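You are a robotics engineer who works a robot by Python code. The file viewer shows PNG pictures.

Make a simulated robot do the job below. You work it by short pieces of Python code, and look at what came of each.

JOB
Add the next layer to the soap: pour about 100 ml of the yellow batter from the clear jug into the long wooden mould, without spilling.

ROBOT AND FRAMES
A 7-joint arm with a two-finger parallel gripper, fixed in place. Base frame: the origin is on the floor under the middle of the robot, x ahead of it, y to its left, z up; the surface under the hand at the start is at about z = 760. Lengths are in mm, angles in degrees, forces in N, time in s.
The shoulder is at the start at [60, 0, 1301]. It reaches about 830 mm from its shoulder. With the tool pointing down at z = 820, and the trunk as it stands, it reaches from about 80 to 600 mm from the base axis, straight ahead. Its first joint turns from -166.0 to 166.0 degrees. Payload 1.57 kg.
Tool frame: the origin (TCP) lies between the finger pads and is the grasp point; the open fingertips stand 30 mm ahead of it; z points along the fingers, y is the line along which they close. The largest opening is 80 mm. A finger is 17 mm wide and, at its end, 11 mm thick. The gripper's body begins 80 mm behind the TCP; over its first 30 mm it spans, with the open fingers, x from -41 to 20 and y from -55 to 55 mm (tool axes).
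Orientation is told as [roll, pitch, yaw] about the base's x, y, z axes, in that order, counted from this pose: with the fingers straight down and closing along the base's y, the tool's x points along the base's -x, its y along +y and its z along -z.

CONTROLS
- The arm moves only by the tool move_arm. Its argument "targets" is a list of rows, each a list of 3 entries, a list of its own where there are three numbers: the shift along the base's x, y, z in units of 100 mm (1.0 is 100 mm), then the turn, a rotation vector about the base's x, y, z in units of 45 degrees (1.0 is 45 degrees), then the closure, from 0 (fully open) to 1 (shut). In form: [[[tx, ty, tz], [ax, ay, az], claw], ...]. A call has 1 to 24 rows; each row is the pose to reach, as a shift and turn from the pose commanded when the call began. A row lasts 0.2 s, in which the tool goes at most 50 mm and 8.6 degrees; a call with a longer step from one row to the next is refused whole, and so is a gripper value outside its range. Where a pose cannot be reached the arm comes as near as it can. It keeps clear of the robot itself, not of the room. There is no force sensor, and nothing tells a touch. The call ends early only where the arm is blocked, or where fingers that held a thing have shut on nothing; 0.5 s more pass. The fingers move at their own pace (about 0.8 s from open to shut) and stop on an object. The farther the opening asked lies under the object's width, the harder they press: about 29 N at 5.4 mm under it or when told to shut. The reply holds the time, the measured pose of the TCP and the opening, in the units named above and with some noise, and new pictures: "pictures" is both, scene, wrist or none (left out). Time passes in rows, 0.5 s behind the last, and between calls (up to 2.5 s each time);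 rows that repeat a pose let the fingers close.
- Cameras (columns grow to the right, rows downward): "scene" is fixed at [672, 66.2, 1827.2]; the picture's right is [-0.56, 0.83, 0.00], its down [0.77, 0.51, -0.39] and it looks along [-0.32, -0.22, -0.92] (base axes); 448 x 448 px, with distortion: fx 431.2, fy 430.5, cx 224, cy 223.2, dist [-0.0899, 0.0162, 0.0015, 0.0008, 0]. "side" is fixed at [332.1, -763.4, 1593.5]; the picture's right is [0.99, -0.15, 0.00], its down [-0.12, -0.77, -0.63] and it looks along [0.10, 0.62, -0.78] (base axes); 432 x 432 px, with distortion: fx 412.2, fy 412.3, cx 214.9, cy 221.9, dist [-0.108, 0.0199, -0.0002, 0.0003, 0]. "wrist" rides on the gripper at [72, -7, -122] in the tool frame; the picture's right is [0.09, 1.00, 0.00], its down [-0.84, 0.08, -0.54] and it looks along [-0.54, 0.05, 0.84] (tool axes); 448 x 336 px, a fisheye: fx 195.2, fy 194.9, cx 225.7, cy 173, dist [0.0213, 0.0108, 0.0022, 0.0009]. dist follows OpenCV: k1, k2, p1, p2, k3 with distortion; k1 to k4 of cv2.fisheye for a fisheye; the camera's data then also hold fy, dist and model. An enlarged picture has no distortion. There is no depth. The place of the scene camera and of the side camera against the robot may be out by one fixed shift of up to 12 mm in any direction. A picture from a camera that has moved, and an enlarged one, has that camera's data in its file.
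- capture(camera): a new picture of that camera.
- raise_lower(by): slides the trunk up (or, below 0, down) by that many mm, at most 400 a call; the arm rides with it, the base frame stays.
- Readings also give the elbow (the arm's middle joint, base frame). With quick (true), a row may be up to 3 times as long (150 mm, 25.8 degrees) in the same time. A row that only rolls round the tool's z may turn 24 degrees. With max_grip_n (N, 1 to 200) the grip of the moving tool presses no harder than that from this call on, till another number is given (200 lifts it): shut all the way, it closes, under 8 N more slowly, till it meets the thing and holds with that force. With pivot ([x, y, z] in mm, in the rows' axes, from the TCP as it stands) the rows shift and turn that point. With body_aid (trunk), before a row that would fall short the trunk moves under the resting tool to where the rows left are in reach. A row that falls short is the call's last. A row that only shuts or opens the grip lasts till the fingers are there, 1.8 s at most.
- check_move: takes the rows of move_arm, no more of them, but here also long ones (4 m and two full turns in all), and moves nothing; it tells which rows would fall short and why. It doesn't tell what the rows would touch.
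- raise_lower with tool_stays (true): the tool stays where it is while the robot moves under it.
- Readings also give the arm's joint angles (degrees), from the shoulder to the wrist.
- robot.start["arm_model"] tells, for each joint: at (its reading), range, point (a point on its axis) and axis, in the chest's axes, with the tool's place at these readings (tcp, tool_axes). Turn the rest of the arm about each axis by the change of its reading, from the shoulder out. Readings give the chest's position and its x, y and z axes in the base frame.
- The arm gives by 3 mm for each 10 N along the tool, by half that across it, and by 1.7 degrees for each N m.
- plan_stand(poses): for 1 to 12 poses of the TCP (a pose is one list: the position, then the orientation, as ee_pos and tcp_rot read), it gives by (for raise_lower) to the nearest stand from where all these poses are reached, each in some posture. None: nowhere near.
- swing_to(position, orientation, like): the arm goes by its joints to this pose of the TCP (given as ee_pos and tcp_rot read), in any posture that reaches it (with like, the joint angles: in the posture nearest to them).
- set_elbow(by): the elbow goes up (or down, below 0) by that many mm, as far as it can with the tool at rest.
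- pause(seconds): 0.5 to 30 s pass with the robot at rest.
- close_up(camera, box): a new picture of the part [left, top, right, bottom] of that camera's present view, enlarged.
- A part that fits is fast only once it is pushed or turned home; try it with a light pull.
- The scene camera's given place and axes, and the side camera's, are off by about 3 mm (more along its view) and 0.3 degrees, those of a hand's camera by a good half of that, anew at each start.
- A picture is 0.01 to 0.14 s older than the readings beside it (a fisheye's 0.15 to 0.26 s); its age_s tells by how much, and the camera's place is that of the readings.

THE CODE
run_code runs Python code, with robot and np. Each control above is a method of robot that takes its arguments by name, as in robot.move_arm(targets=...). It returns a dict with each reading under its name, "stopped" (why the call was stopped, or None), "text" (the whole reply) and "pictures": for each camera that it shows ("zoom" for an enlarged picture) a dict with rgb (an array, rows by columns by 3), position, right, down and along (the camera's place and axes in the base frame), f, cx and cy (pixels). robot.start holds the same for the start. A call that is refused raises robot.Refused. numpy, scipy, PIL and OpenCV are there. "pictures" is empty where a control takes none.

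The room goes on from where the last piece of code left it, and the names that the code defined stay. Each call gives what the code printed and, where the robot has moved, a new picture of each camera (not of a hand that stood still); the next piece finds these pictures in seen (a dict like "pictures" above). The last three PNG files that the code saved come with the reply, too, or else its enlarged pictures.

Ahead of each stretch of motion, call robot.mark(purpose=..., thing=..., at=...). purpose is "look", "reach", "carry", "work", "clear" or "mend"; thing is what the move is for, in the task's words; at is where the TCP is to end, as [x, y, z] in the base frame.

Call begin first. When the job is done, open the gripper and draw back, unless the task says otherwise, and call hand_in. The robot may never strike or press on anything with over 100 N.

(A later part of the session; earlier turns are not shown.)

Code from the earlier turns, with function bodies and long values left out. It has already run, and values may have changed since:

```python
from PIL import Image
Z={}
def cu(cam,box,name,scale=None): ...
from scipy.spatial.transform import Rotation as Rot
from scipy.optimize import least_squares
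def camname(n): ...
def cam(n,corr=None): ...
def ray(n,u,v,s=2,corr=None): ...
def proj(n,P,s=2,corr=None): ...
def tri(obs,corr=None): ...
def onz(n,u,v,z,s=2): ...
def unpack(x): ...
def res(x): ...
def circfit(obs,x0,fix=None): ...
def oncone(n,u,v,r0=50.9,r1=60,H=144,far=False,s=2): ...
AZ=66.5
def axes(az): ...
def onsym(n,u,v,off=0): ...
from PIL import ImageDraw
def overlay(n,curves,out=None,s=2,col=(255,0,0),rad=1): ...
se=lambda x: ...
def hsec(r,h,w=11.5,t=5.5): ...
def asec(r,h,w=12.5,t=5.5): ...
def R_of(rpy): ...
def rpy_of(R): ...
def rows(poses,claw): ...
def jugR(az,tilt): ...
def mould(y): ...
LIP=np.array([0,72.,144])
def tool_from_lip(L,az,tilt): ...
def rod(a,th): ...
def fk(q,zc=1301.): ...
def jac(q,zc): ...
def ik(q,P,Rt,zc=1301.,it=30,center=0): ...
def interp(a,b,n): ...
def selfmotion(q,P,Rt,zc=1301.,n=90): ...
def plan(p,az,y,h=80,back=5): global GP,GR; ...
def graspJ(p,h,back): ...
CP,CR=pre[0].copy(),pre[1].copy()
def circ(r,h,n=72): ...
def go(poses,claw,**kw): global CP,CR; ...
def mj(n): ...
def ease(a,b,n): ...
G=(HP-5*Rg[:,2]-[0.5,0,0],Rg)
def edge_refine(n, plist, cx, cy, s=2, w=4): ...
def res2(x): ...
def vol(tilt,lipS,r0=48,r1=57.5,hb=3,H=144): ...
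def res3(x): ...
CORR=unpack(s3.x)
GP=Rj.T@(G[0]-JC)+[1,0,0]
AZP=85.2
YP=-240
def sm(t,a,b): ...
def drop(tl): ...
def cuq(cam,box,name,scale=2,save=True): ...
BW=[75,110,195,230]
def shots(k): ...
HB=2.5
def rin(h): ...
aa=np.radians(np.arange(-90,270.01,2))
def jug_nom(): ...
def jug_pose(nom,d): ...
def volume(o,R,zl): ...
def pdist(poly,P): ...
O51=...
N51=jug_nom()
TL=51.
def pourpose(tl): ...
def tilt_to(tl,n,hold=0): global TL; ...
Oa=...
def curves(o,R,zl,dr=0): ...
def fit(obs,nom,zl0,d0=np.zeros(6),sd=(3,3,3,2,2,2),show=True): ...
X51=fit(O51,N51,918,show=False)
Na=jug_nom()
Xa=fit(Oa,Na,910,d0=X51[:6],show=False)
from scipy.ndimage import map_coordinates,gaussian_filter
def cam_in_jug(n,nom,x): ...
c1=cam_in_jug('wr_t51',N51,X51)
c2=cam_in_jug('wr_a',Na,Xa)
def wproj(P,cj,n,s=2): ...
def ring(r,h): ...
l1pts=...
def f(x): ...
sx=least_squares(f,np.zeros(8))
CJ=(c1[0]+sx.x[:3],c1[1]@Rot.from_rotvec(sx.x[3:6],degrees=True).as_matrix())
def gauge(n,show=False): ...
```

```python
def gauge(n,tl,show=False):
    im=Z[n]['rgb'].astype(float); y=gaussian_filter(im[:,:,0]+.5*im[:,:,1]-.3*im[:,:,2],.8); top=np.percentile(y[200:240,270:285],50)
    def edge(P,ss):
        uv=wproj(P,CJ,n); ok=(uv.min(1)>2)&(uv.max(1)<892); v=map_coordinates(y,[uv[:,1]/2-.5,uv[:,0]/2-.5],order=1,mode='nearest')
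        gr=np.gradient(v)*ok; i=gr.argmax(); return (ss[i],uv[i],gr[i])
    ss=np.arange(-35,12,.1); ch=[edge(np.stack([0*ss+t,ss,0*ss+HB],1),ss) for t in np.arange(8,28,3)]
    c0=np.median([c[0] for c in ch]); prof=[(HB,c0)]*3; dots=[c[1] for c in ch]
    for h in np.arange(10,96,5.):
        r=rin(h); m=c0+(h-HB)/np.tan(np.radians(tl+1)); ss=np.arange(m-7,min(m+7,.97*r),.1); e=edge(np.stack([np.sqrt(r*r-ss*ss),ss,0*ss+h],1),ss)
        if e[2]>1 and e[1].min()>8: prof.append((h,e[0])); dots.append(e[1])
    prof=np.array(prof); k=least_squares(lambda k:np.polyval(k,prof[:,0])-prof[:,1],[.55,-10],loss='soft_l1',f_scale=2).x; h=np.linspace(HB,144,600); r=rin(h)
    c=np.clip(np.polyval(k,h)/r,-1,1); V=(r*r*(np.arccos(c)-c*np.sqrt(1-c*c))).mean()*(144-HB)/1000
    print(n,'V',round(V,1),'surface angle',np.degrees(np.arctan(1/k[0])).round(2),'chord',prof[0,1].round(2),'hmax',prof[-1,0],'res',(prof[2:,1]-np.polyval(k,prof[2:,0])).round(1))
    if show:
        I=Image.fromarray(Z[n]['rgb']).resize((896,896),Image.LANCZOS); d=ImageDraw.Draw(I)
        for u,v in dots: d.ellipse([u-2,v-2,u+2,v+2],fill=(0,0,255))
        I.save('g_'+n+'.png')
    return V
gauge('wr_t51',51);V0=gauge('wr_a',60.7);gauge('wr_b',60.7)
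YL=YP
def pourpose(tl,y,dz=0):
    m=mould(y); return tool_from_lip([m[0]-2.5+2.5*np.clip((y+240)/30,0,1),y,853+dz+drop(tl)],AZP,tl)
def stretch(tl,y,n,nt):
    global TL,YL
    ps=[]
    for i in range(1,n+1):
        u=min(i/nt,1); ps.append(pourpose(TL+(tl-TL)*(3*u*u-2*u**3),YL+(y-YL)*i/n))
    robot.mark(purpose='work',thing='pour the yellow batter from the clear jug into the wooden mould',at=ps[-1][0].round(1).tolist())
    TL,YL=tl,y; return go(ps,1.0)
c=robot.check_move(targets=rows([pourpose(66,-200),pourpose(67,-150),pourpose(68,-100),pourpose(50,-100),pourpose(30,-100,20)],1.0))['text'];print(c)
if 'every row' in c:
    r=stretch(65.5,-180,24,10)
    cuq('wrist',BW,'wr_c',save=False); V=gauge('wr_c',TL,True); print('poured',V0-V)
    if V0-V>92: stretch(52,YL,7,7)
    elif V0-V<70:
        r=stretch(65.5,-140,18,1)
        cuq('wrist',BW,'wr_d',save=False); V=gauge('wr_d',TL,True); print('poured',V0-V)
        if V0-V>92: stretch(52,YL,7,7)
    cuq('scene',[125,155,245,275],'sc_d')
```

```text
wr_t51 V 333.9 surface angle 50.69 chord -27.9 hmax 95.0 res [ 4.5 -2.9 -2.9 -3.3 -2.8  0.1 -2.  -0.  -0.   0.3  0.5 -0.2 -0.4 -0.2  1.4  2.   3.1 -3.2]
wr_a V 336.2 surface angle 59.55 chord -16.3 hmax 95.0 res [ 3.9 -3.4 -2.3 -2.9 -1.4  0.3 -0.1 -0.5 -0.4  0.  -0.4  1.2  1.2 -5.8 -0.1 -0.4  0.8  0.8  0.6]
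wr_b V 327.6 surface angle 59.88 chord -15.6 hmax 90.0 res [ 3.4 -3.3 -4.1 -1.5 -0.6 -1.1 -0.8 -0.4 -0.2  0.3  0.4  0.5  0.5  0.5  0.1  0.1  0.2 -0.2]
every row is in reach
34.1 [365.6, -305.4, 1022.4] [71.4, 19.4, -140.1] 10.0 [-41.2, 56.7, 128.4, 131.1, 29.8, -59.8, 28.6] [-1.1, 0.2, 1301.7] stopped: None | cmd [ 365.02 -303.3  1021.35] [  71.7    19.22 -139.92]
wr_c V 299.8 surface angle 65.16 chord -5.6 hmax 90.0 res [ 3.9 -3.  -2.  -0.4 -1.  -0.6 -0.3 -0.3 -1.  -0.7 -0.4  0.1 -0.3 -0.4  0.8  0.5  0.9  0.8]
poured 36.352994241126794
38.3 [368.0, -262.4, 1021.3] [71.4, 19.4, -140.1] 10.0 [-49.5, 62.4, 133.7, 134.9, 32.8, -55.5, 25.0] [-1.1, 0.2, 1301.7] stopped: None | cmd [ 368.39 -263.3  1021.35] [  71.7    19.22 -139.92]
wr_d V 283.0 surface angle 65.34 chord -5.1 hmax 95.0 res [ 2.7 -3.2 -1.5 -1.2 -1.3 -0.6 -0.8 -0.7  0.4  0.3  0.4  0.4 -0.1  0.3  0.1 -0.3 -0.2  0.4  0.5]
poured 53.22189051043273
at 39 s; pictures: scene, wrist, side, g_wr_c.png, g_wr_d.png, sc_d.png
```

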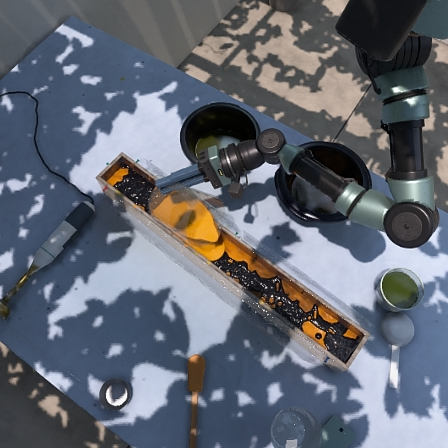

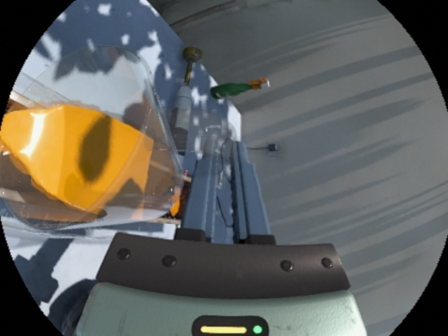

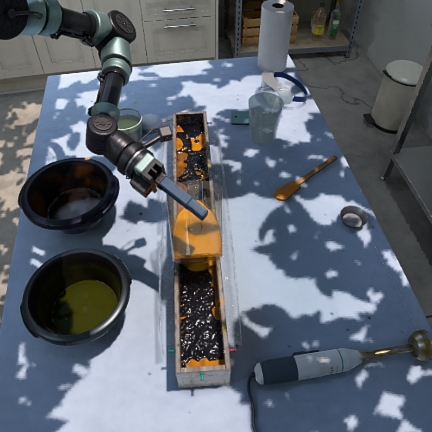

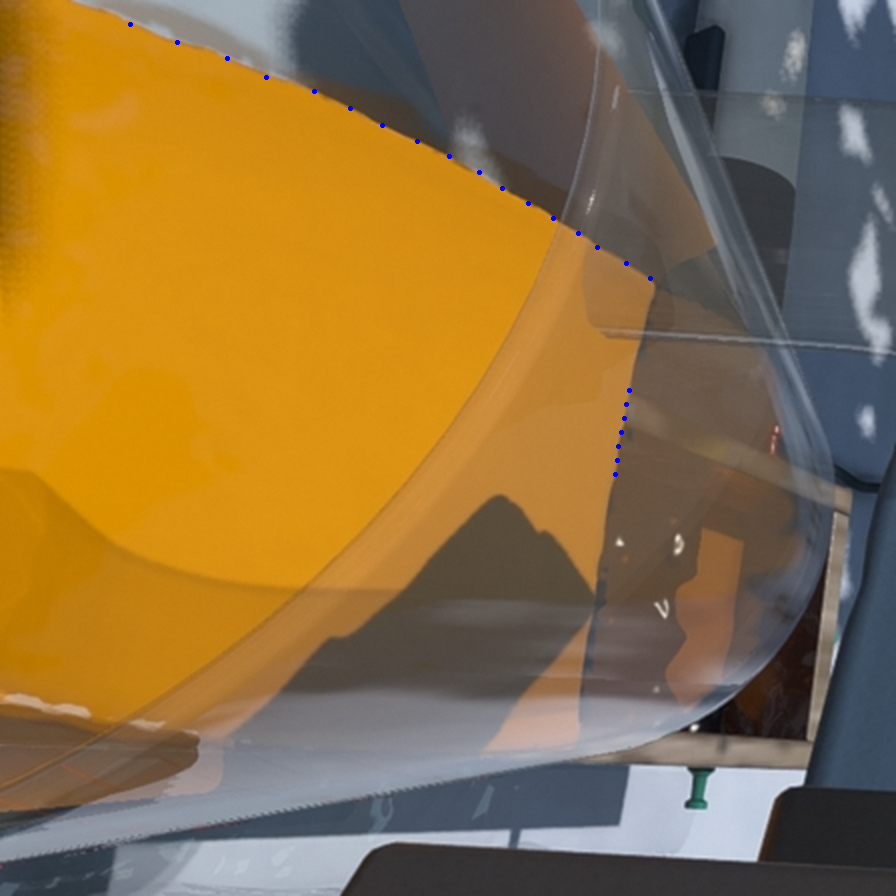

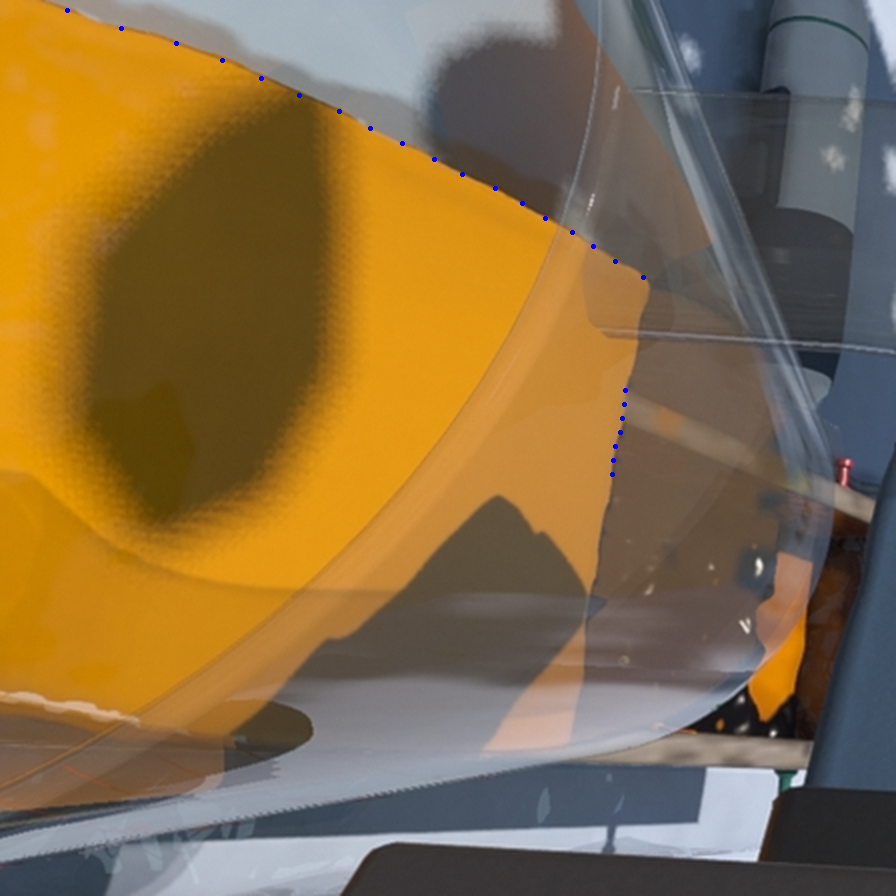

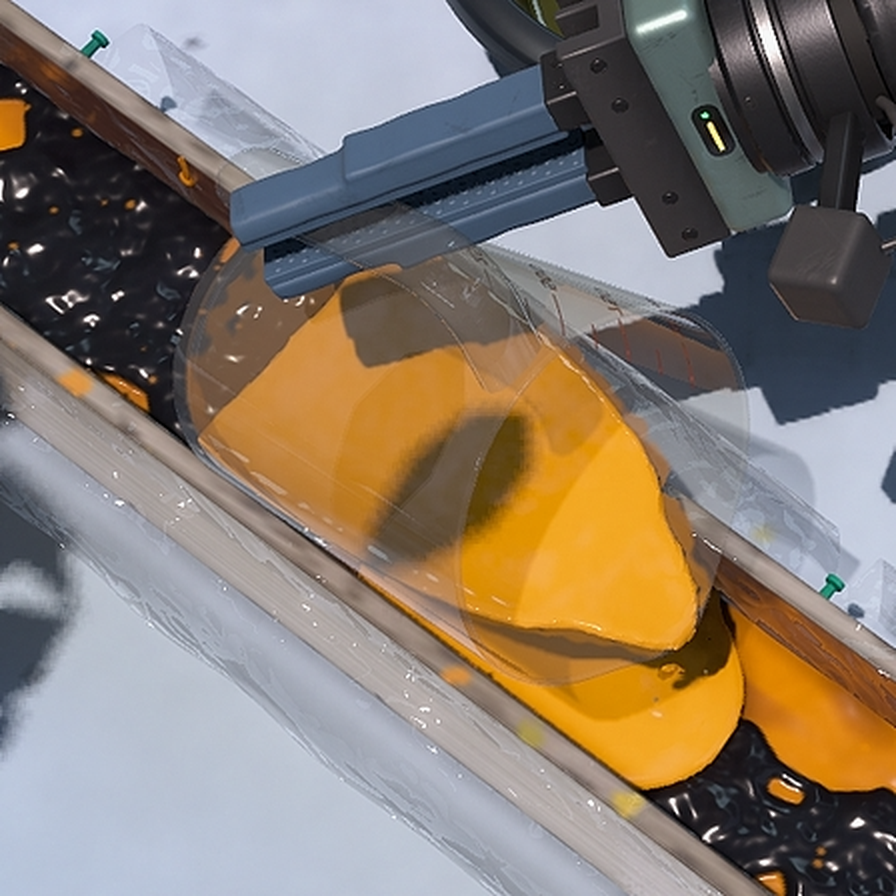

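```python
V0=335.
c=robot.check_move(targets=rows([pourpose(68.5,-110),pourpose(70,-70),pourpose(71,-50),pourpose(50,-50),pourpose(30,-50,20)],1.0))['text'];print(c)
yy=(-85,-60) if 'every row' in c else (-110,-100)
r=stretch(68.6,yy[0],24,8)
cuq('wrist',BW,'wr_e',save=False); V=gauge('wr_e',TL,True); print('poured',V0-V)
if V0-V>95: stretch(50,YL,8,8)
elif V0-V<85:
    r=stretch(69.0,yy[1],12,5)
    cuq('wrist',BW,'wr_f',save=False); V=gauge('wr_f',TL,True); print('poured',V0-V)
    if V0-V>95: stretch(50,YL,8,8)
cuq('scene',[140,170,270,300],'sc_f')
```

```text
every row is in reach
46.9 [373.0, -202.5, 1020.1] [73.8, 17.0, -139.2] 9.6 [-63.8, 69.2, 140.4, 136.8, 44.0, -43.6, 13.9] [-1.2, 0.3, 1301.7] stopped: None | cmd [ 373.63 -201.24 1020.25] [  74.     17.02 -139.21]
wr_e V 240.2 surface angle 68.53 chord 2.0 hmax 95.0 res [ 2.1 -1.7 -2.4 -1.3 -1.2 -0.3 -0.1 -0.3 -0.1  0.1  0.2  0.5 -0.3  0.1  0.5  0.2 -0.2  0.1  0.2]
poured 94.8181355488019
at 48 s; pictures: scene, wrist, side, g_wr_e.png, sc_f.png
```

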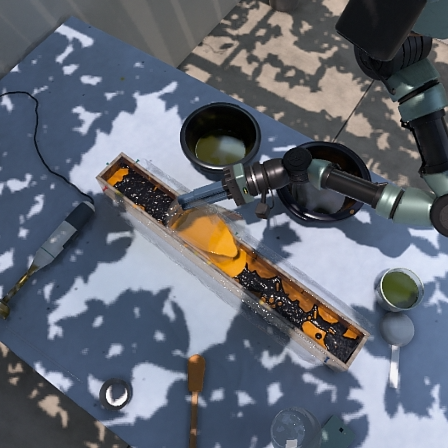

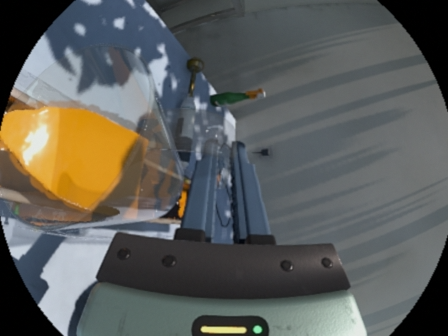

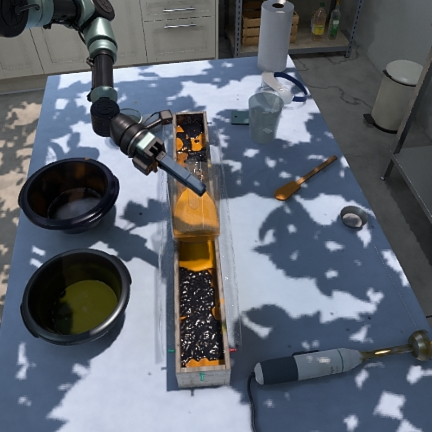

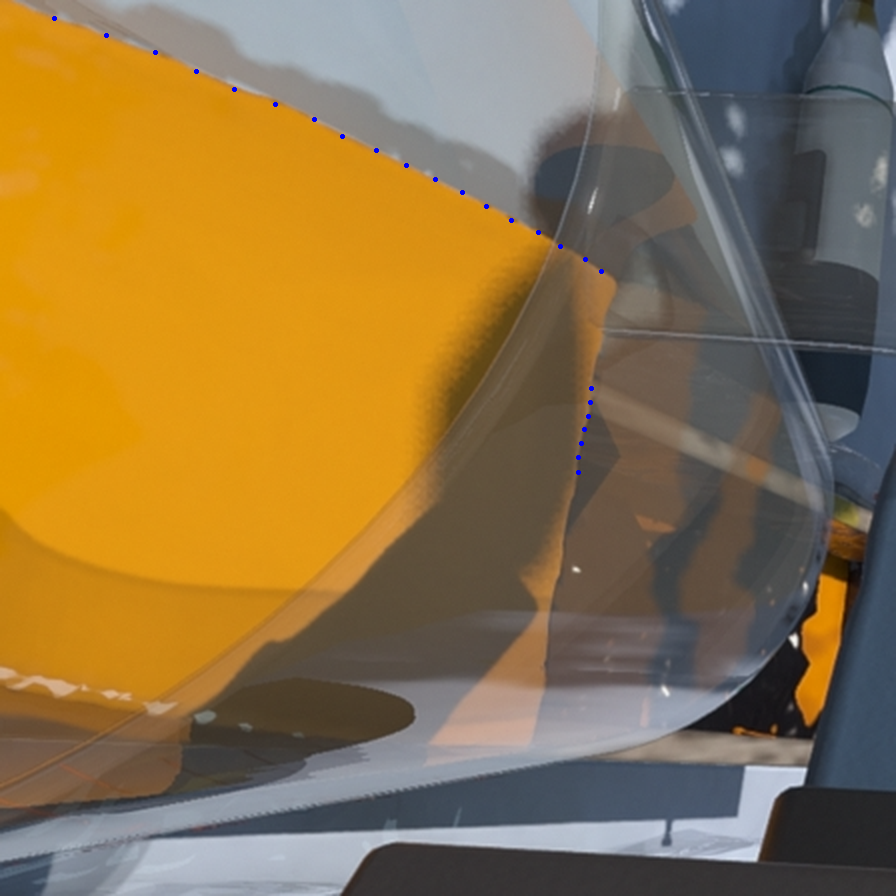

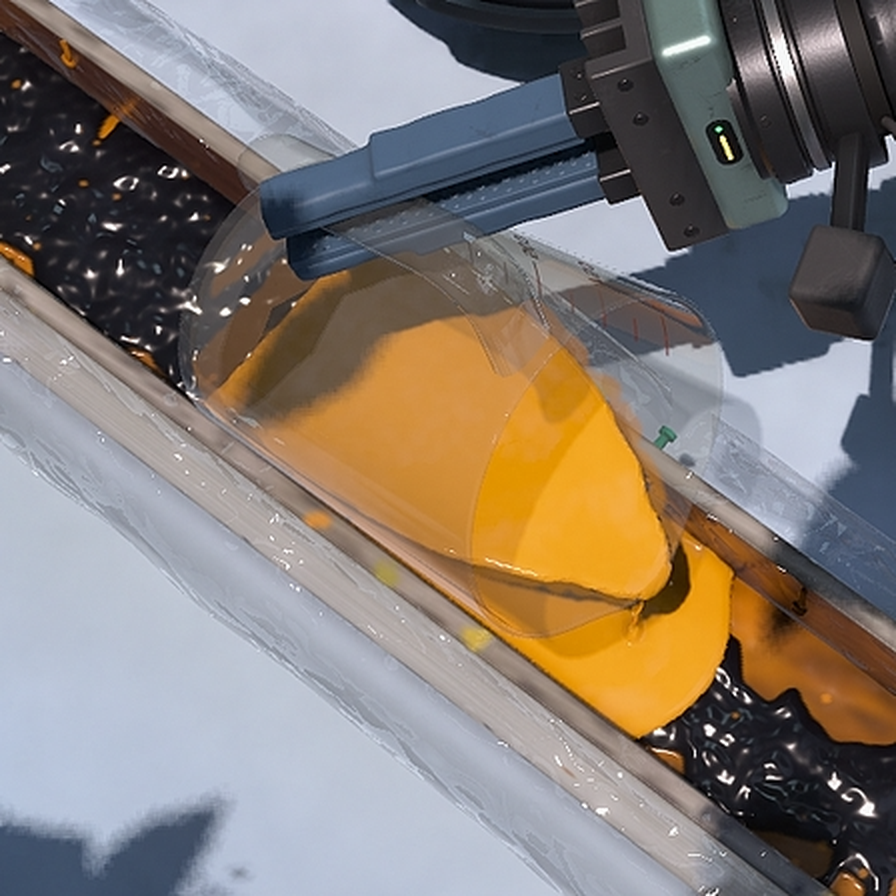

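```python
r=stretch(51,YL,18,8)
cuq('wrist',BW,'wr_g2',save=False); V=gauge('wr_g2',TL,True); print('poured',333.9-V)
cuq('scene',[160,180,260,280],'sc_g2');cuq('side',[150,160,245,255],'sd_g2')
```

```text
51.4 [370.8, -236.6, 1019.4] [60.0, 29.0, -144.5] 9.6 [-44.4, 71.4, 131.4, 139.9, 19.6, -65.7, 34.1] [-1.2, 0.3, 1301.7] stopped: None | cmd [ 370.69 -236.24 1019.95] [  59.99   29.05 -144.75]
wr_g2 V 220.4 surface angle 52.15 chord -16.6 hmax 80.0 res [ 0.5  3.3  4.  -3.  -4.6 -3.5 -1.7 -1.2 -0.7 -0.5  0.3  0.5  1.9  2.2]
poured 113.48737769362018
at 53 s; pictures: scene, wrist, side, g_wr_g2.png, sc_g2.png, sd_g2.png
```

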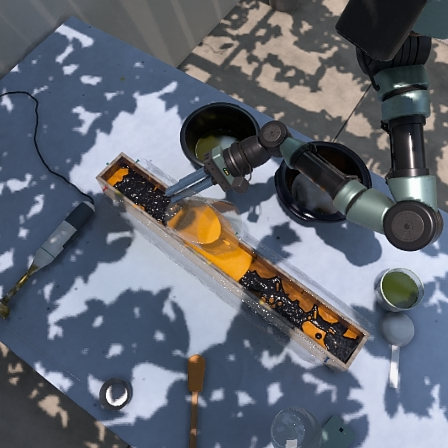

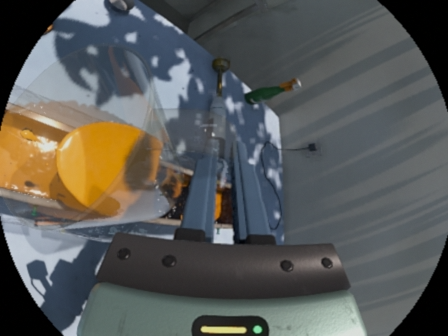

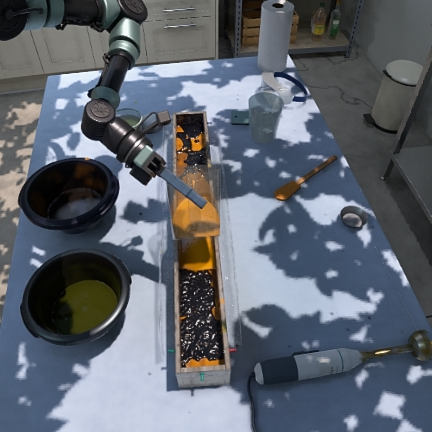

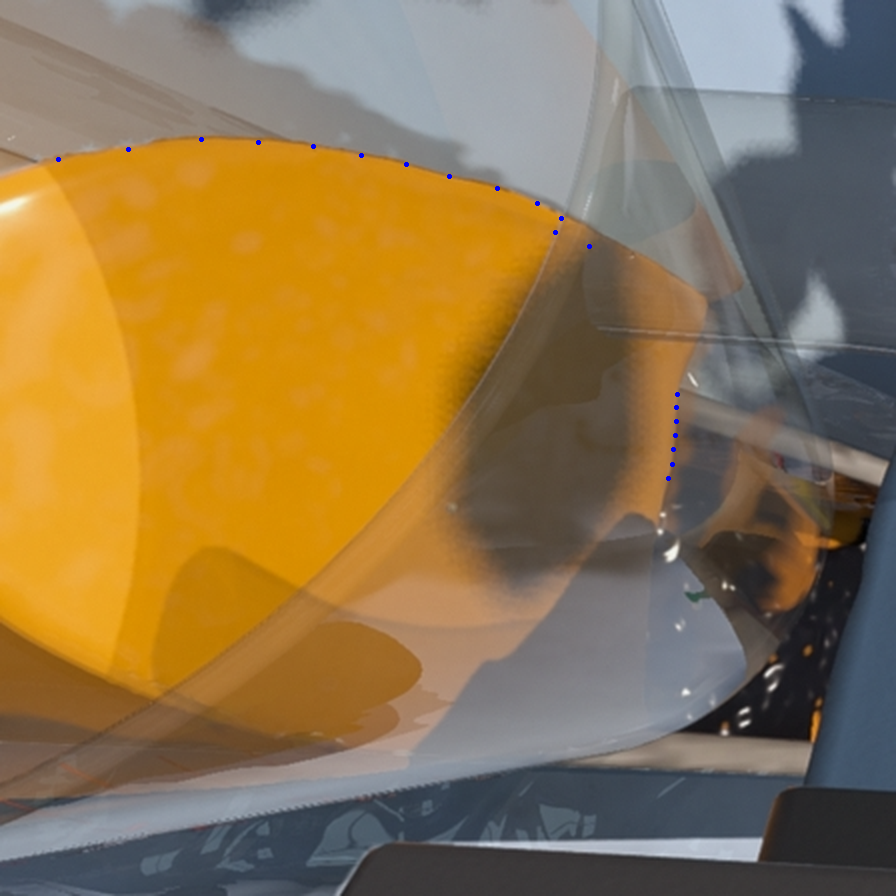

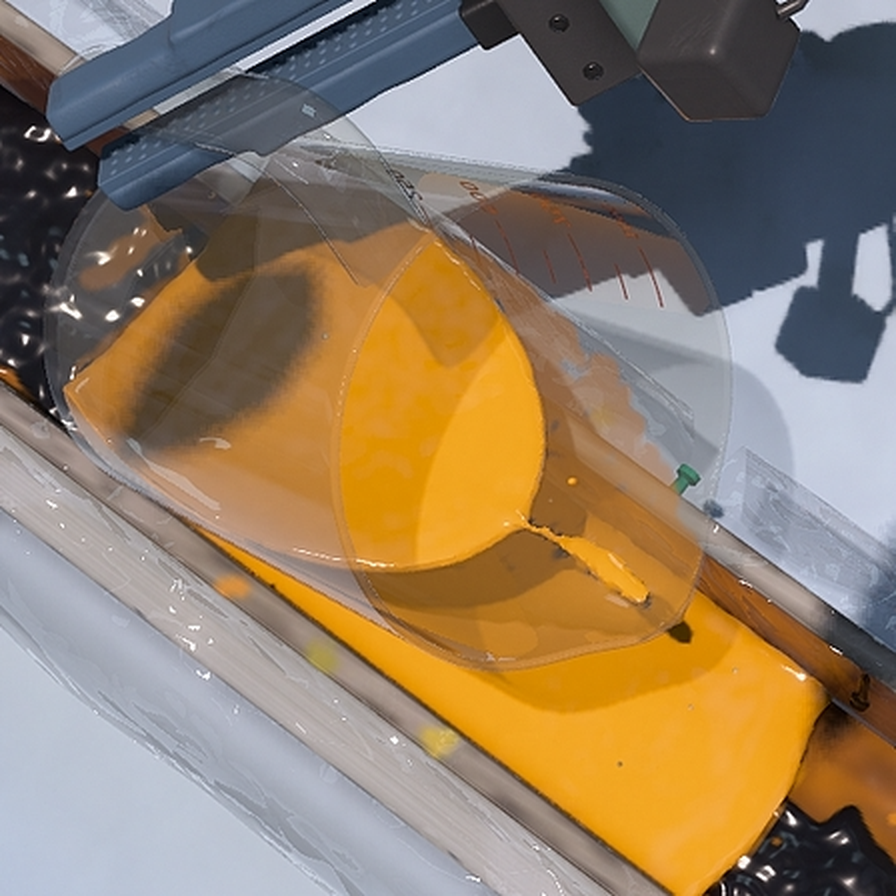

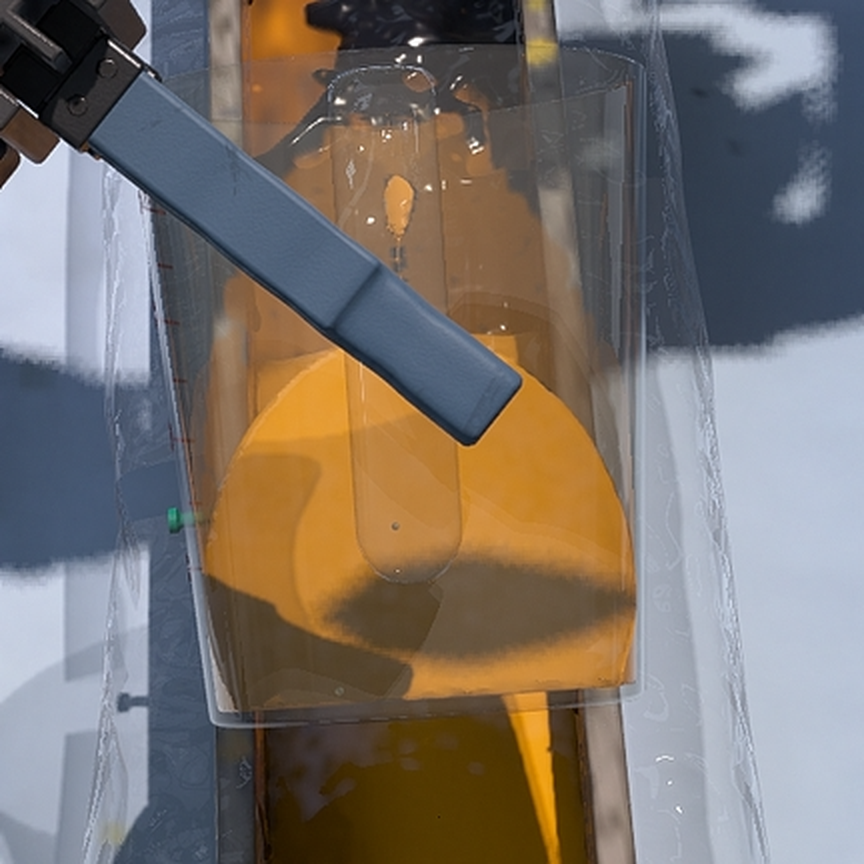

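```python
Rj=jugR(AZ,0); o_end=G[0]-Rj@GP; Lend=o_end+Rj@LIP+[0,0,0.8]; Ls=mould(YL)
path=[]
for t in np.arange(1,25)/24:
    a=sm(t,.1,.78); tl=51*(1-sm(t,0,.58)); low=853+(884-853)*sm(t,0,.25)+(Lend[2]-144-884)*sm(t,.52,1)
    xy=Ls+(Lend[:2]-Ls)*a; path.append(tool_from_lip([*xy,low+drop(tl)],AZP+(AZ-AZP)*a,tl))
    print(round(t,2),xy,round(low),round(tl),path[-1][0])
c=robot.check_move(targets=rows(path,1.0))['text']; print(c)
if 'every row is in reach' in c:
    robot.mark(purpose='carry',thing='clear jug back to its place',at=path[-1][0].round(1).tolist())
    r=go(path,1.0)
    cuq('wrist',BW,'wr_z');cuq('scene',[90,280,180,370],'sc_z');cuq('side',[270,170,360,260],'sd_z')
```

```text
0.04 [385.77 -85.  ] 854 51 [ 370.67 -236.51 1020.97]
0.08 [385.77 -85.  ] 860 50 [ 370.53 -238.15 1025.85]
0.12 [385.91 -85.02] 868 47 [ 370.34 -241.75 1033.43]
0.17 [388.17 -85.27] 877 44 [ 371.76 -247.2  1039.52]
0.21 [395.08 -86.05] 883 38 [ 376.88 -253.74 1039.83]
0.25 [408.   -87.52] 884 32 [ 386.86 -260.09 1033.13]
0.29 [427.27 -89.7 ] 884 25 [ 402.04 -265.05 1022.66]
0.33 [452.38 -92.55] 884 18 [ 422.19 -267.93 1010.3 ]
0.38 [482.17 -95.92] 884 12 [ 446.52 -268.82  997.43]
0.42 [515.02 -99.65] 884 7 [ 473.76 -268.45  985.73]
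0.46 [ 549.  -103.5] 884 3 [ 502.22 -267.83  976.63]
0.5 [ 582.09 -107.25] 884 1 [ 529.98 -267.74  970.94]
0.54 [ 612.35 -110.67] 884 0 [ 555.23 -268.45  968.43]
0.58 [ 638.09 -113.59] 882 0 [ 576.58 -269.55  965.89]
0.62 [ 658.1  -115.86] 875 0 [ 593.17 -270.43  959.15]
0.67 [ 671.78 -117.41] 863 0 [ 604.53 -270.98  947.15]
0.71 [ 679.36 -118.27] 846 0 [ 610.83 -271.27  930.63]
0.75 [ 682.07 -118.57] 827 0 [ 613.08 -271.38  911.29]
0.79 [ 682.31 -118.6 ] 807 0 [ 613.28 -271.39  891.38]
0.83 [ 682.31 -118.6 ] 789 0 [ 613.28 -271.39  873.25]
0.88 [ 682.31 -118.6 ] 775 0 [ 613.28 -271.39  858.92]
0.92 [ 682.31 -118.6 ] 765 0 [ 613.28 -271.39  849.64]
0.96 [ 682.31 -118.6 ] 761 0 [ 613.28 -271.39  845.45]
1.0 [ 682.31 -118.6 ] 761 0 [ 613.28 -271.39  844.74]
every row is in reach
58.2 [612.5, -271.7, 845.0] [-2.4, 48.0, 154.8] 9.7 [-4.6, 69.6, 122.5, 63.1, -15.9, -34.3, 84.6] [0.9, -0.3, 1301.8] stopped: None | cmd [ 613.28 -271.39  844.74] [ -2.69  47.97 154.5 ]
at 59 s; pictures: scene, wrist, side, wr_z.png, sc_z.png, sd_z.png
```

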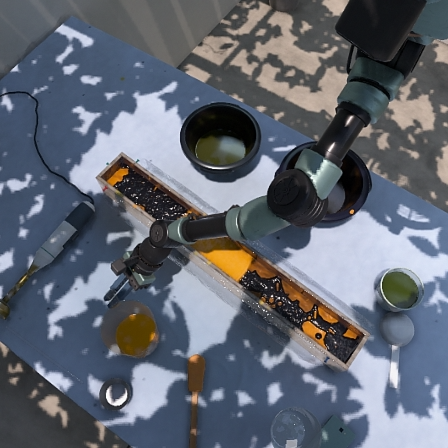

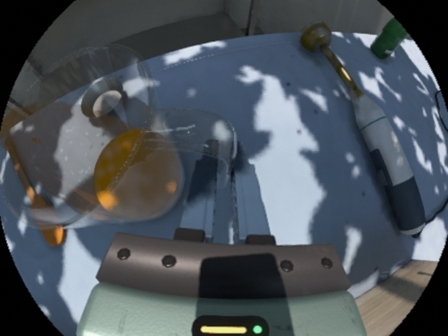

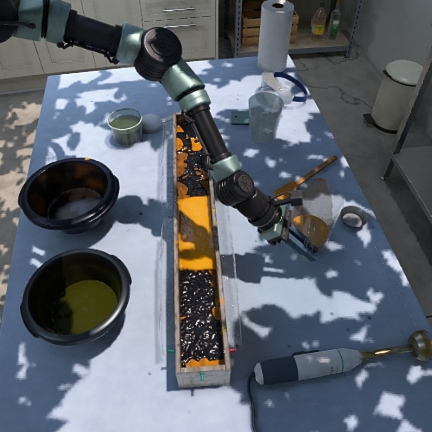

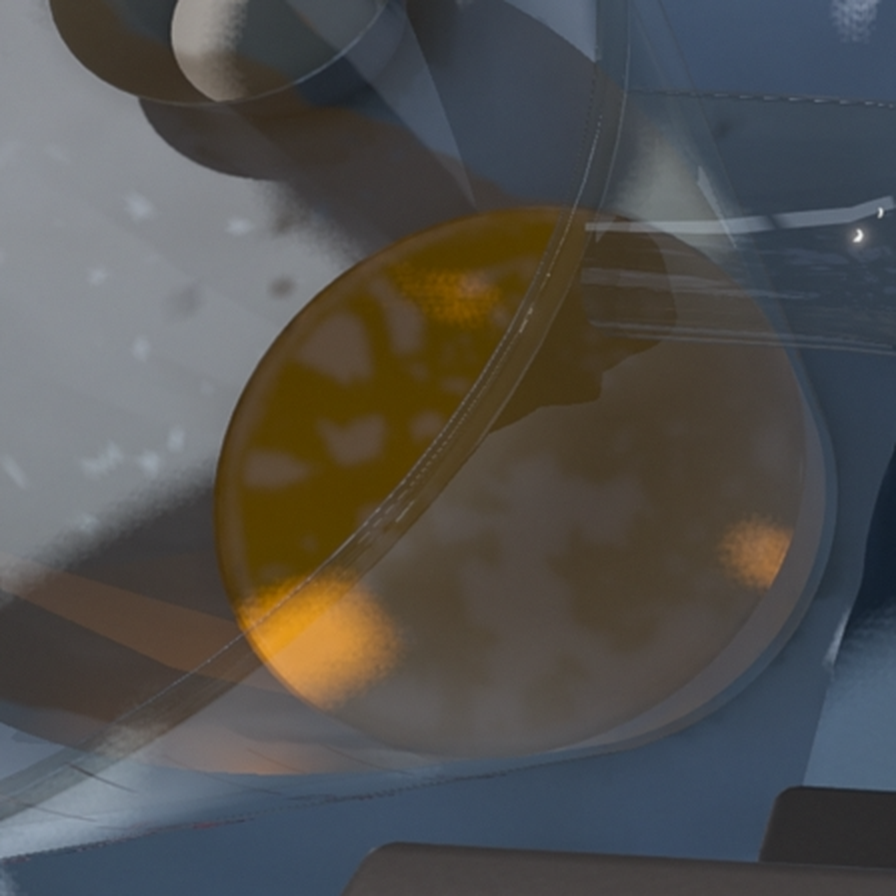

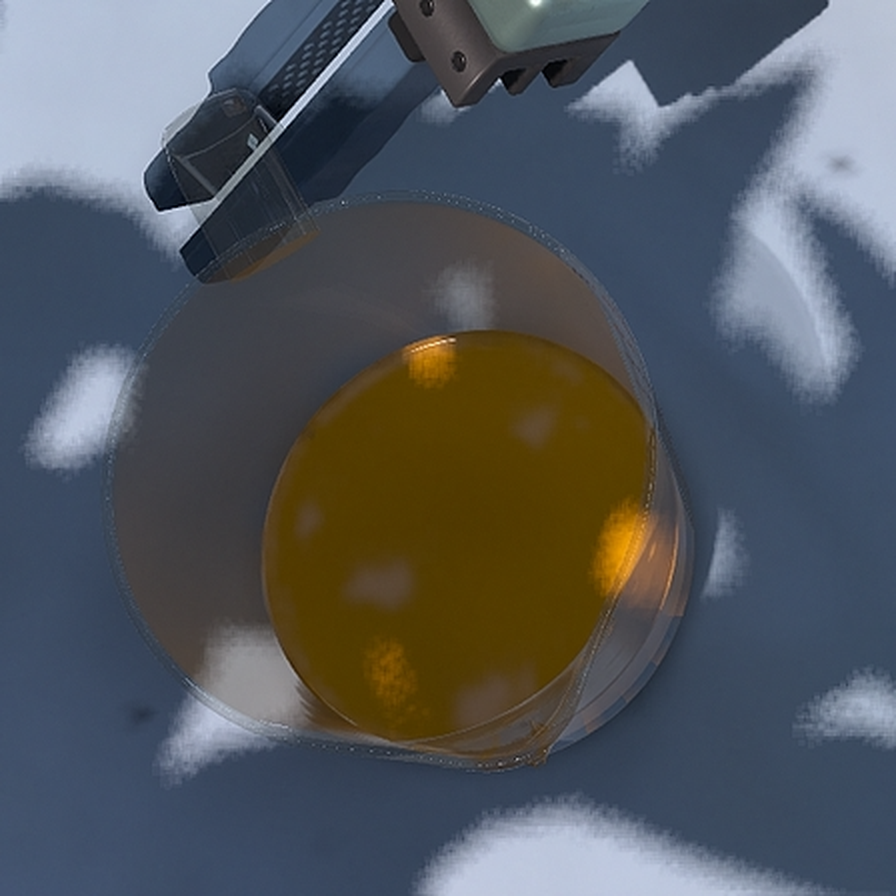

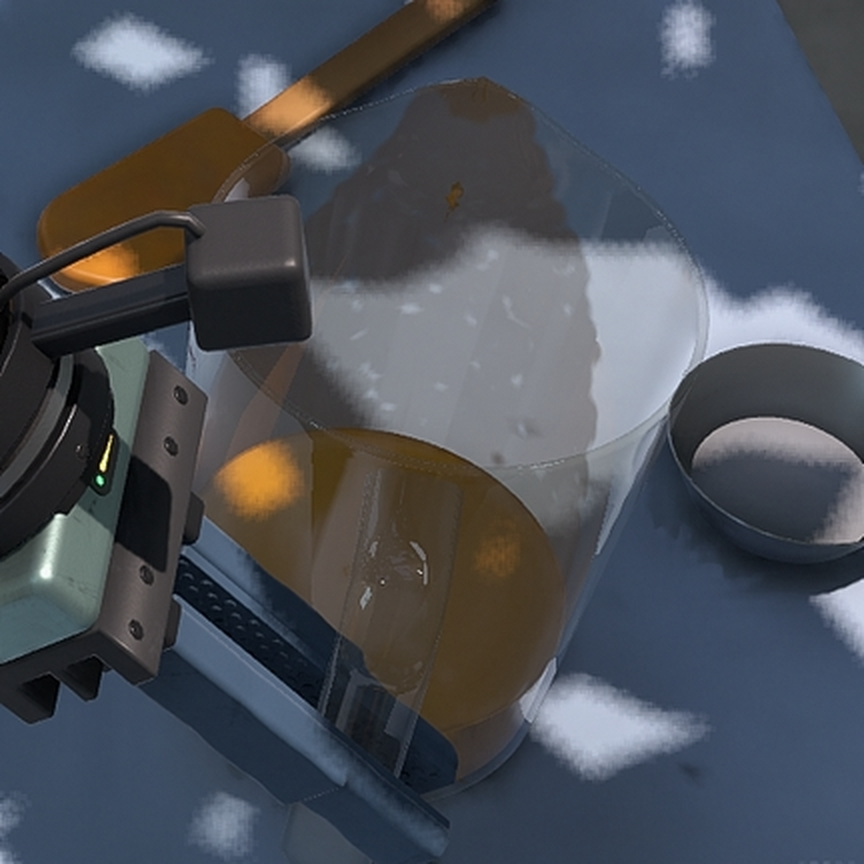

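```python
zp=edge_refine('wr_z',[(214,520),(240,395),(300,310),(370,254),(450,218),(530,205),(700,250),(775,340),(806,450),(785,570),(690,685),(560,748),(450,757),(330,715),(250,635)],510,482)
def lev(P,n):
    def f(x):
        lq=ring(rin(x[0]),x[0]); lq[:,2]+=lq[:,0]*x[1]/57+lq[:,1]*x[2]/57
        return np.concatenate([x[1:3]/.7,pdist(wproj(lq,CJ,n),np.array(P))])
    s=least_squares(f,[35,0,0],loss='soft_l1'); print(s.x,s.fun.round(1)); return s.x[0]
h0=lev(l1pts,'wr_l1');h1=lev(zp,'wr_z'); print('left the jug ml',np.pi*rin((h0+h1)/2)**2*(h0-h1)/1000)
```

```text
[42.48  0.36  0.4 ] [ 0.5  0.6  0.3 -0.2 -0.3  0.2  0.4  0.  -0.8  1.8 -1.  -0.8  0.6  0.9 -0.5  0.5 -1.2  0.5]
[31.01  3.43  0.54] [  4.9   0.8   1.2   1.3   0.   -0.9  -0.2   0.3   6.7   5.2   4.1   0.2  -9.3 -11.9 -12.1 -13.4  -5.3]
left the jug ml 92.51295806960677
at 59 s; pictures: none, as the robot has not moved
```

```python
def lev(P,n):
    def f(x):
        lq=ring(rin(x[0]),x[0])+[x[1],x[2],0]; lq[:,2]+=lq[:,0]*x[3]/57+lq[:,1]*x[4]/57
        return np.concatenate([x[1:3]/3,(x[3:5]-.4)/.5,pdist(wproj(lq,CJ,n),np.array(P))])
    s=least_squares(f,[35,0,0,0,0],loss='soft_l1'); print(s.x,s.fun.round(1)); return s.x[0]
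h0=lev(l1pts,'wr_l1');h1=lev(zp,'wr_z'); print('left the jug ml',np.pi*rin((h0+h1)/2)**2*(h0-h1)/1000)
```

```text
[42.4  -0.03  0.04  0.46  0.45] [-0.   0.   0.1  0.1  0.3 -0.2 -0.4  0.1  0.4  0.1 -0.7  2.1 -0.7 -0.6  0.5  0.7 -0.7  0.4 -1.2  0.6]
[30.11  2.04 -0.04  0.71  1.9 ] [ 0.7 -0.   0.6  3.   1.5  0.7  0.  -0.5  0.  -0.5  1.7 -1.3 -0.2  1.4 -1.   0.8  0.7 -4.2 -1.1]
left the jug ml 99.02739074052539
at 59 s; pictures: none, as the robot has not moved
```

```python
end=(CP-175*CR[:,2],CR.copy())
ps=[(CP-[0,0,0.8],CR.copy())]*3+ease((CP-[0,0,0.8],CR),end,12)
cl=[1-28/80 if np.linalg.norm(p-CP)<115 else 0.0 for p,_ in ps]
c=robot.check_move(targets=rows(ps,cl))['text']; print(c)
if 'every row is in reach' in c:
    robot.mark(purpose='clear',thing='clear jug',at=end[0].round(1).tolist())
    r=go(ps,cl)
    cuq('side',[270,170,360,260],'sd_end');cuq('side',[120,140,360,380],'sd_all');cuq('scene',[90,170,300,380],'sc_all')
```

```text
every row is in reach
62.0 [492.6, -222.6, 961.5] [-2.4, 48.0, 154.8] 80.0 [-25.0, 85.3, 123.4, 115.4, -14.5, -61.2, 79.8] [-1.0, 0.4, 1301.1] stopped: None | cmd [ 492.55 -222.9   961.78] [ -2.69  47.97 154.5 ]
at 62 s; pictures: scene, wrist, side, sd_end.png, sd_all.png, sc_all.png
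```

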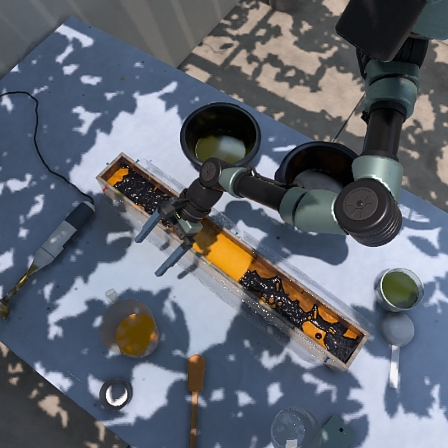

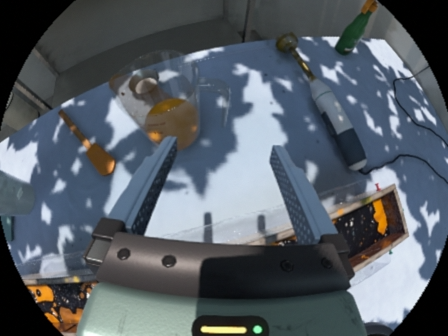

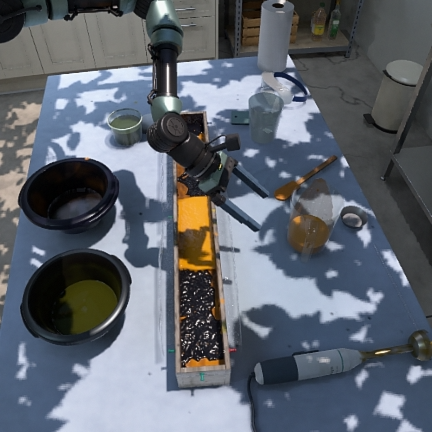

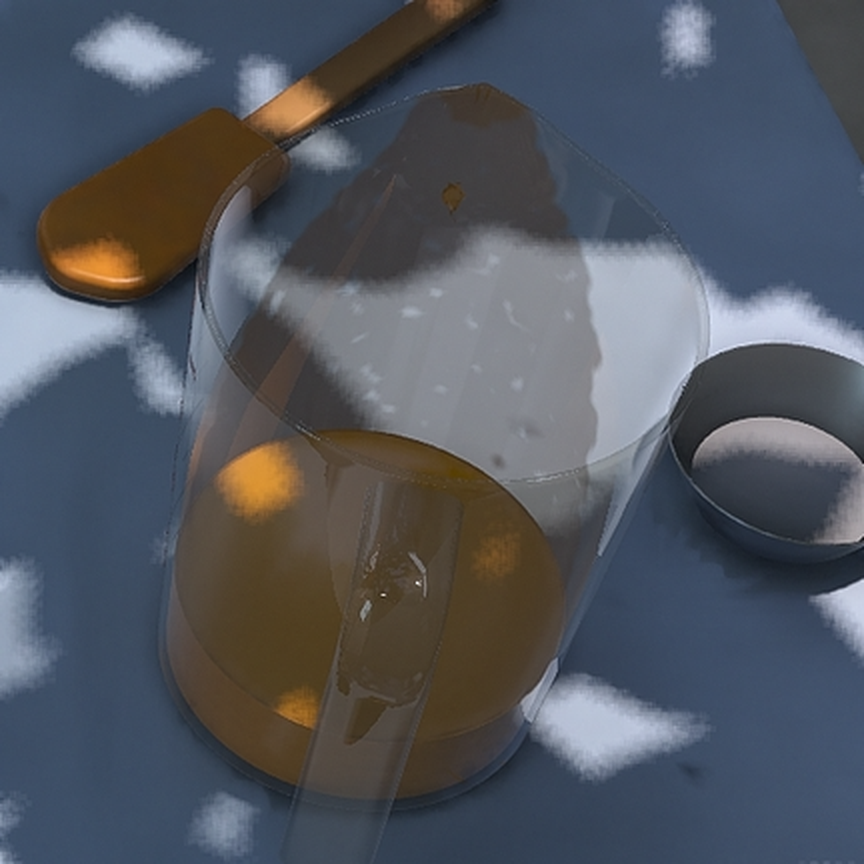

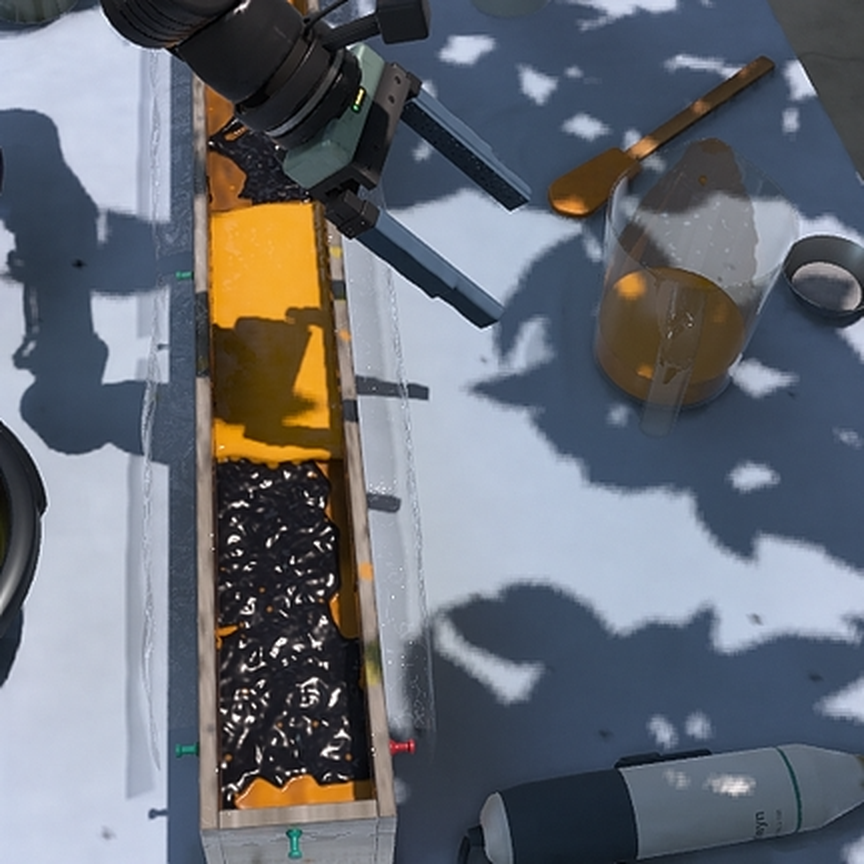

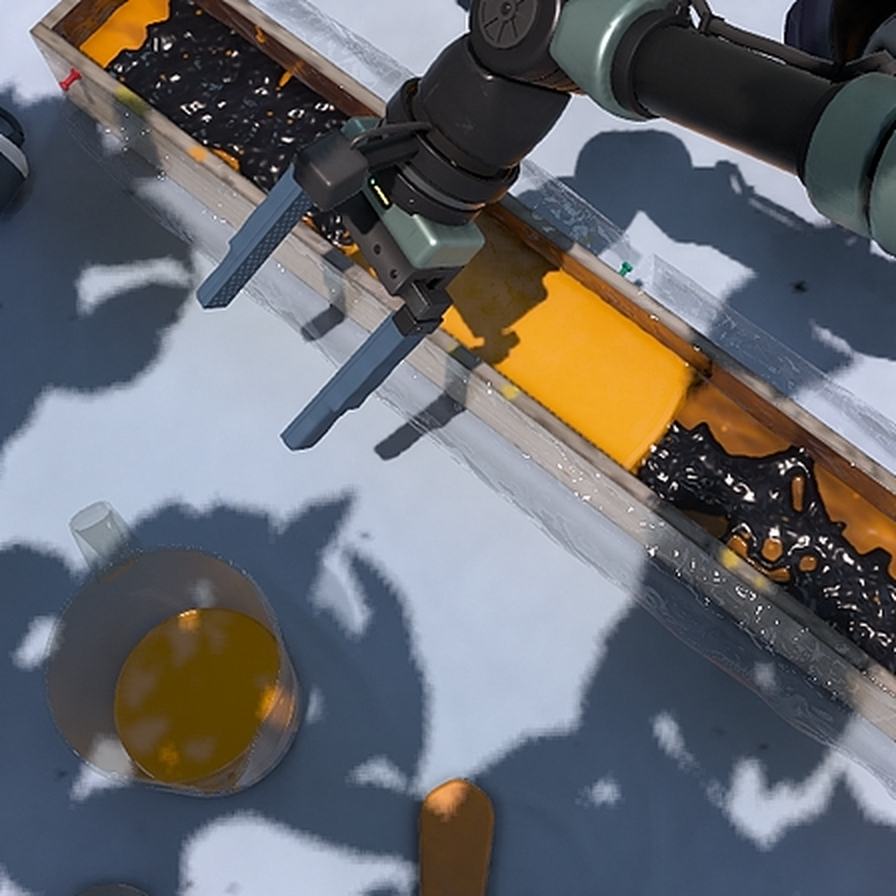

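Request:
hand_in()

```text
Handed in.
```

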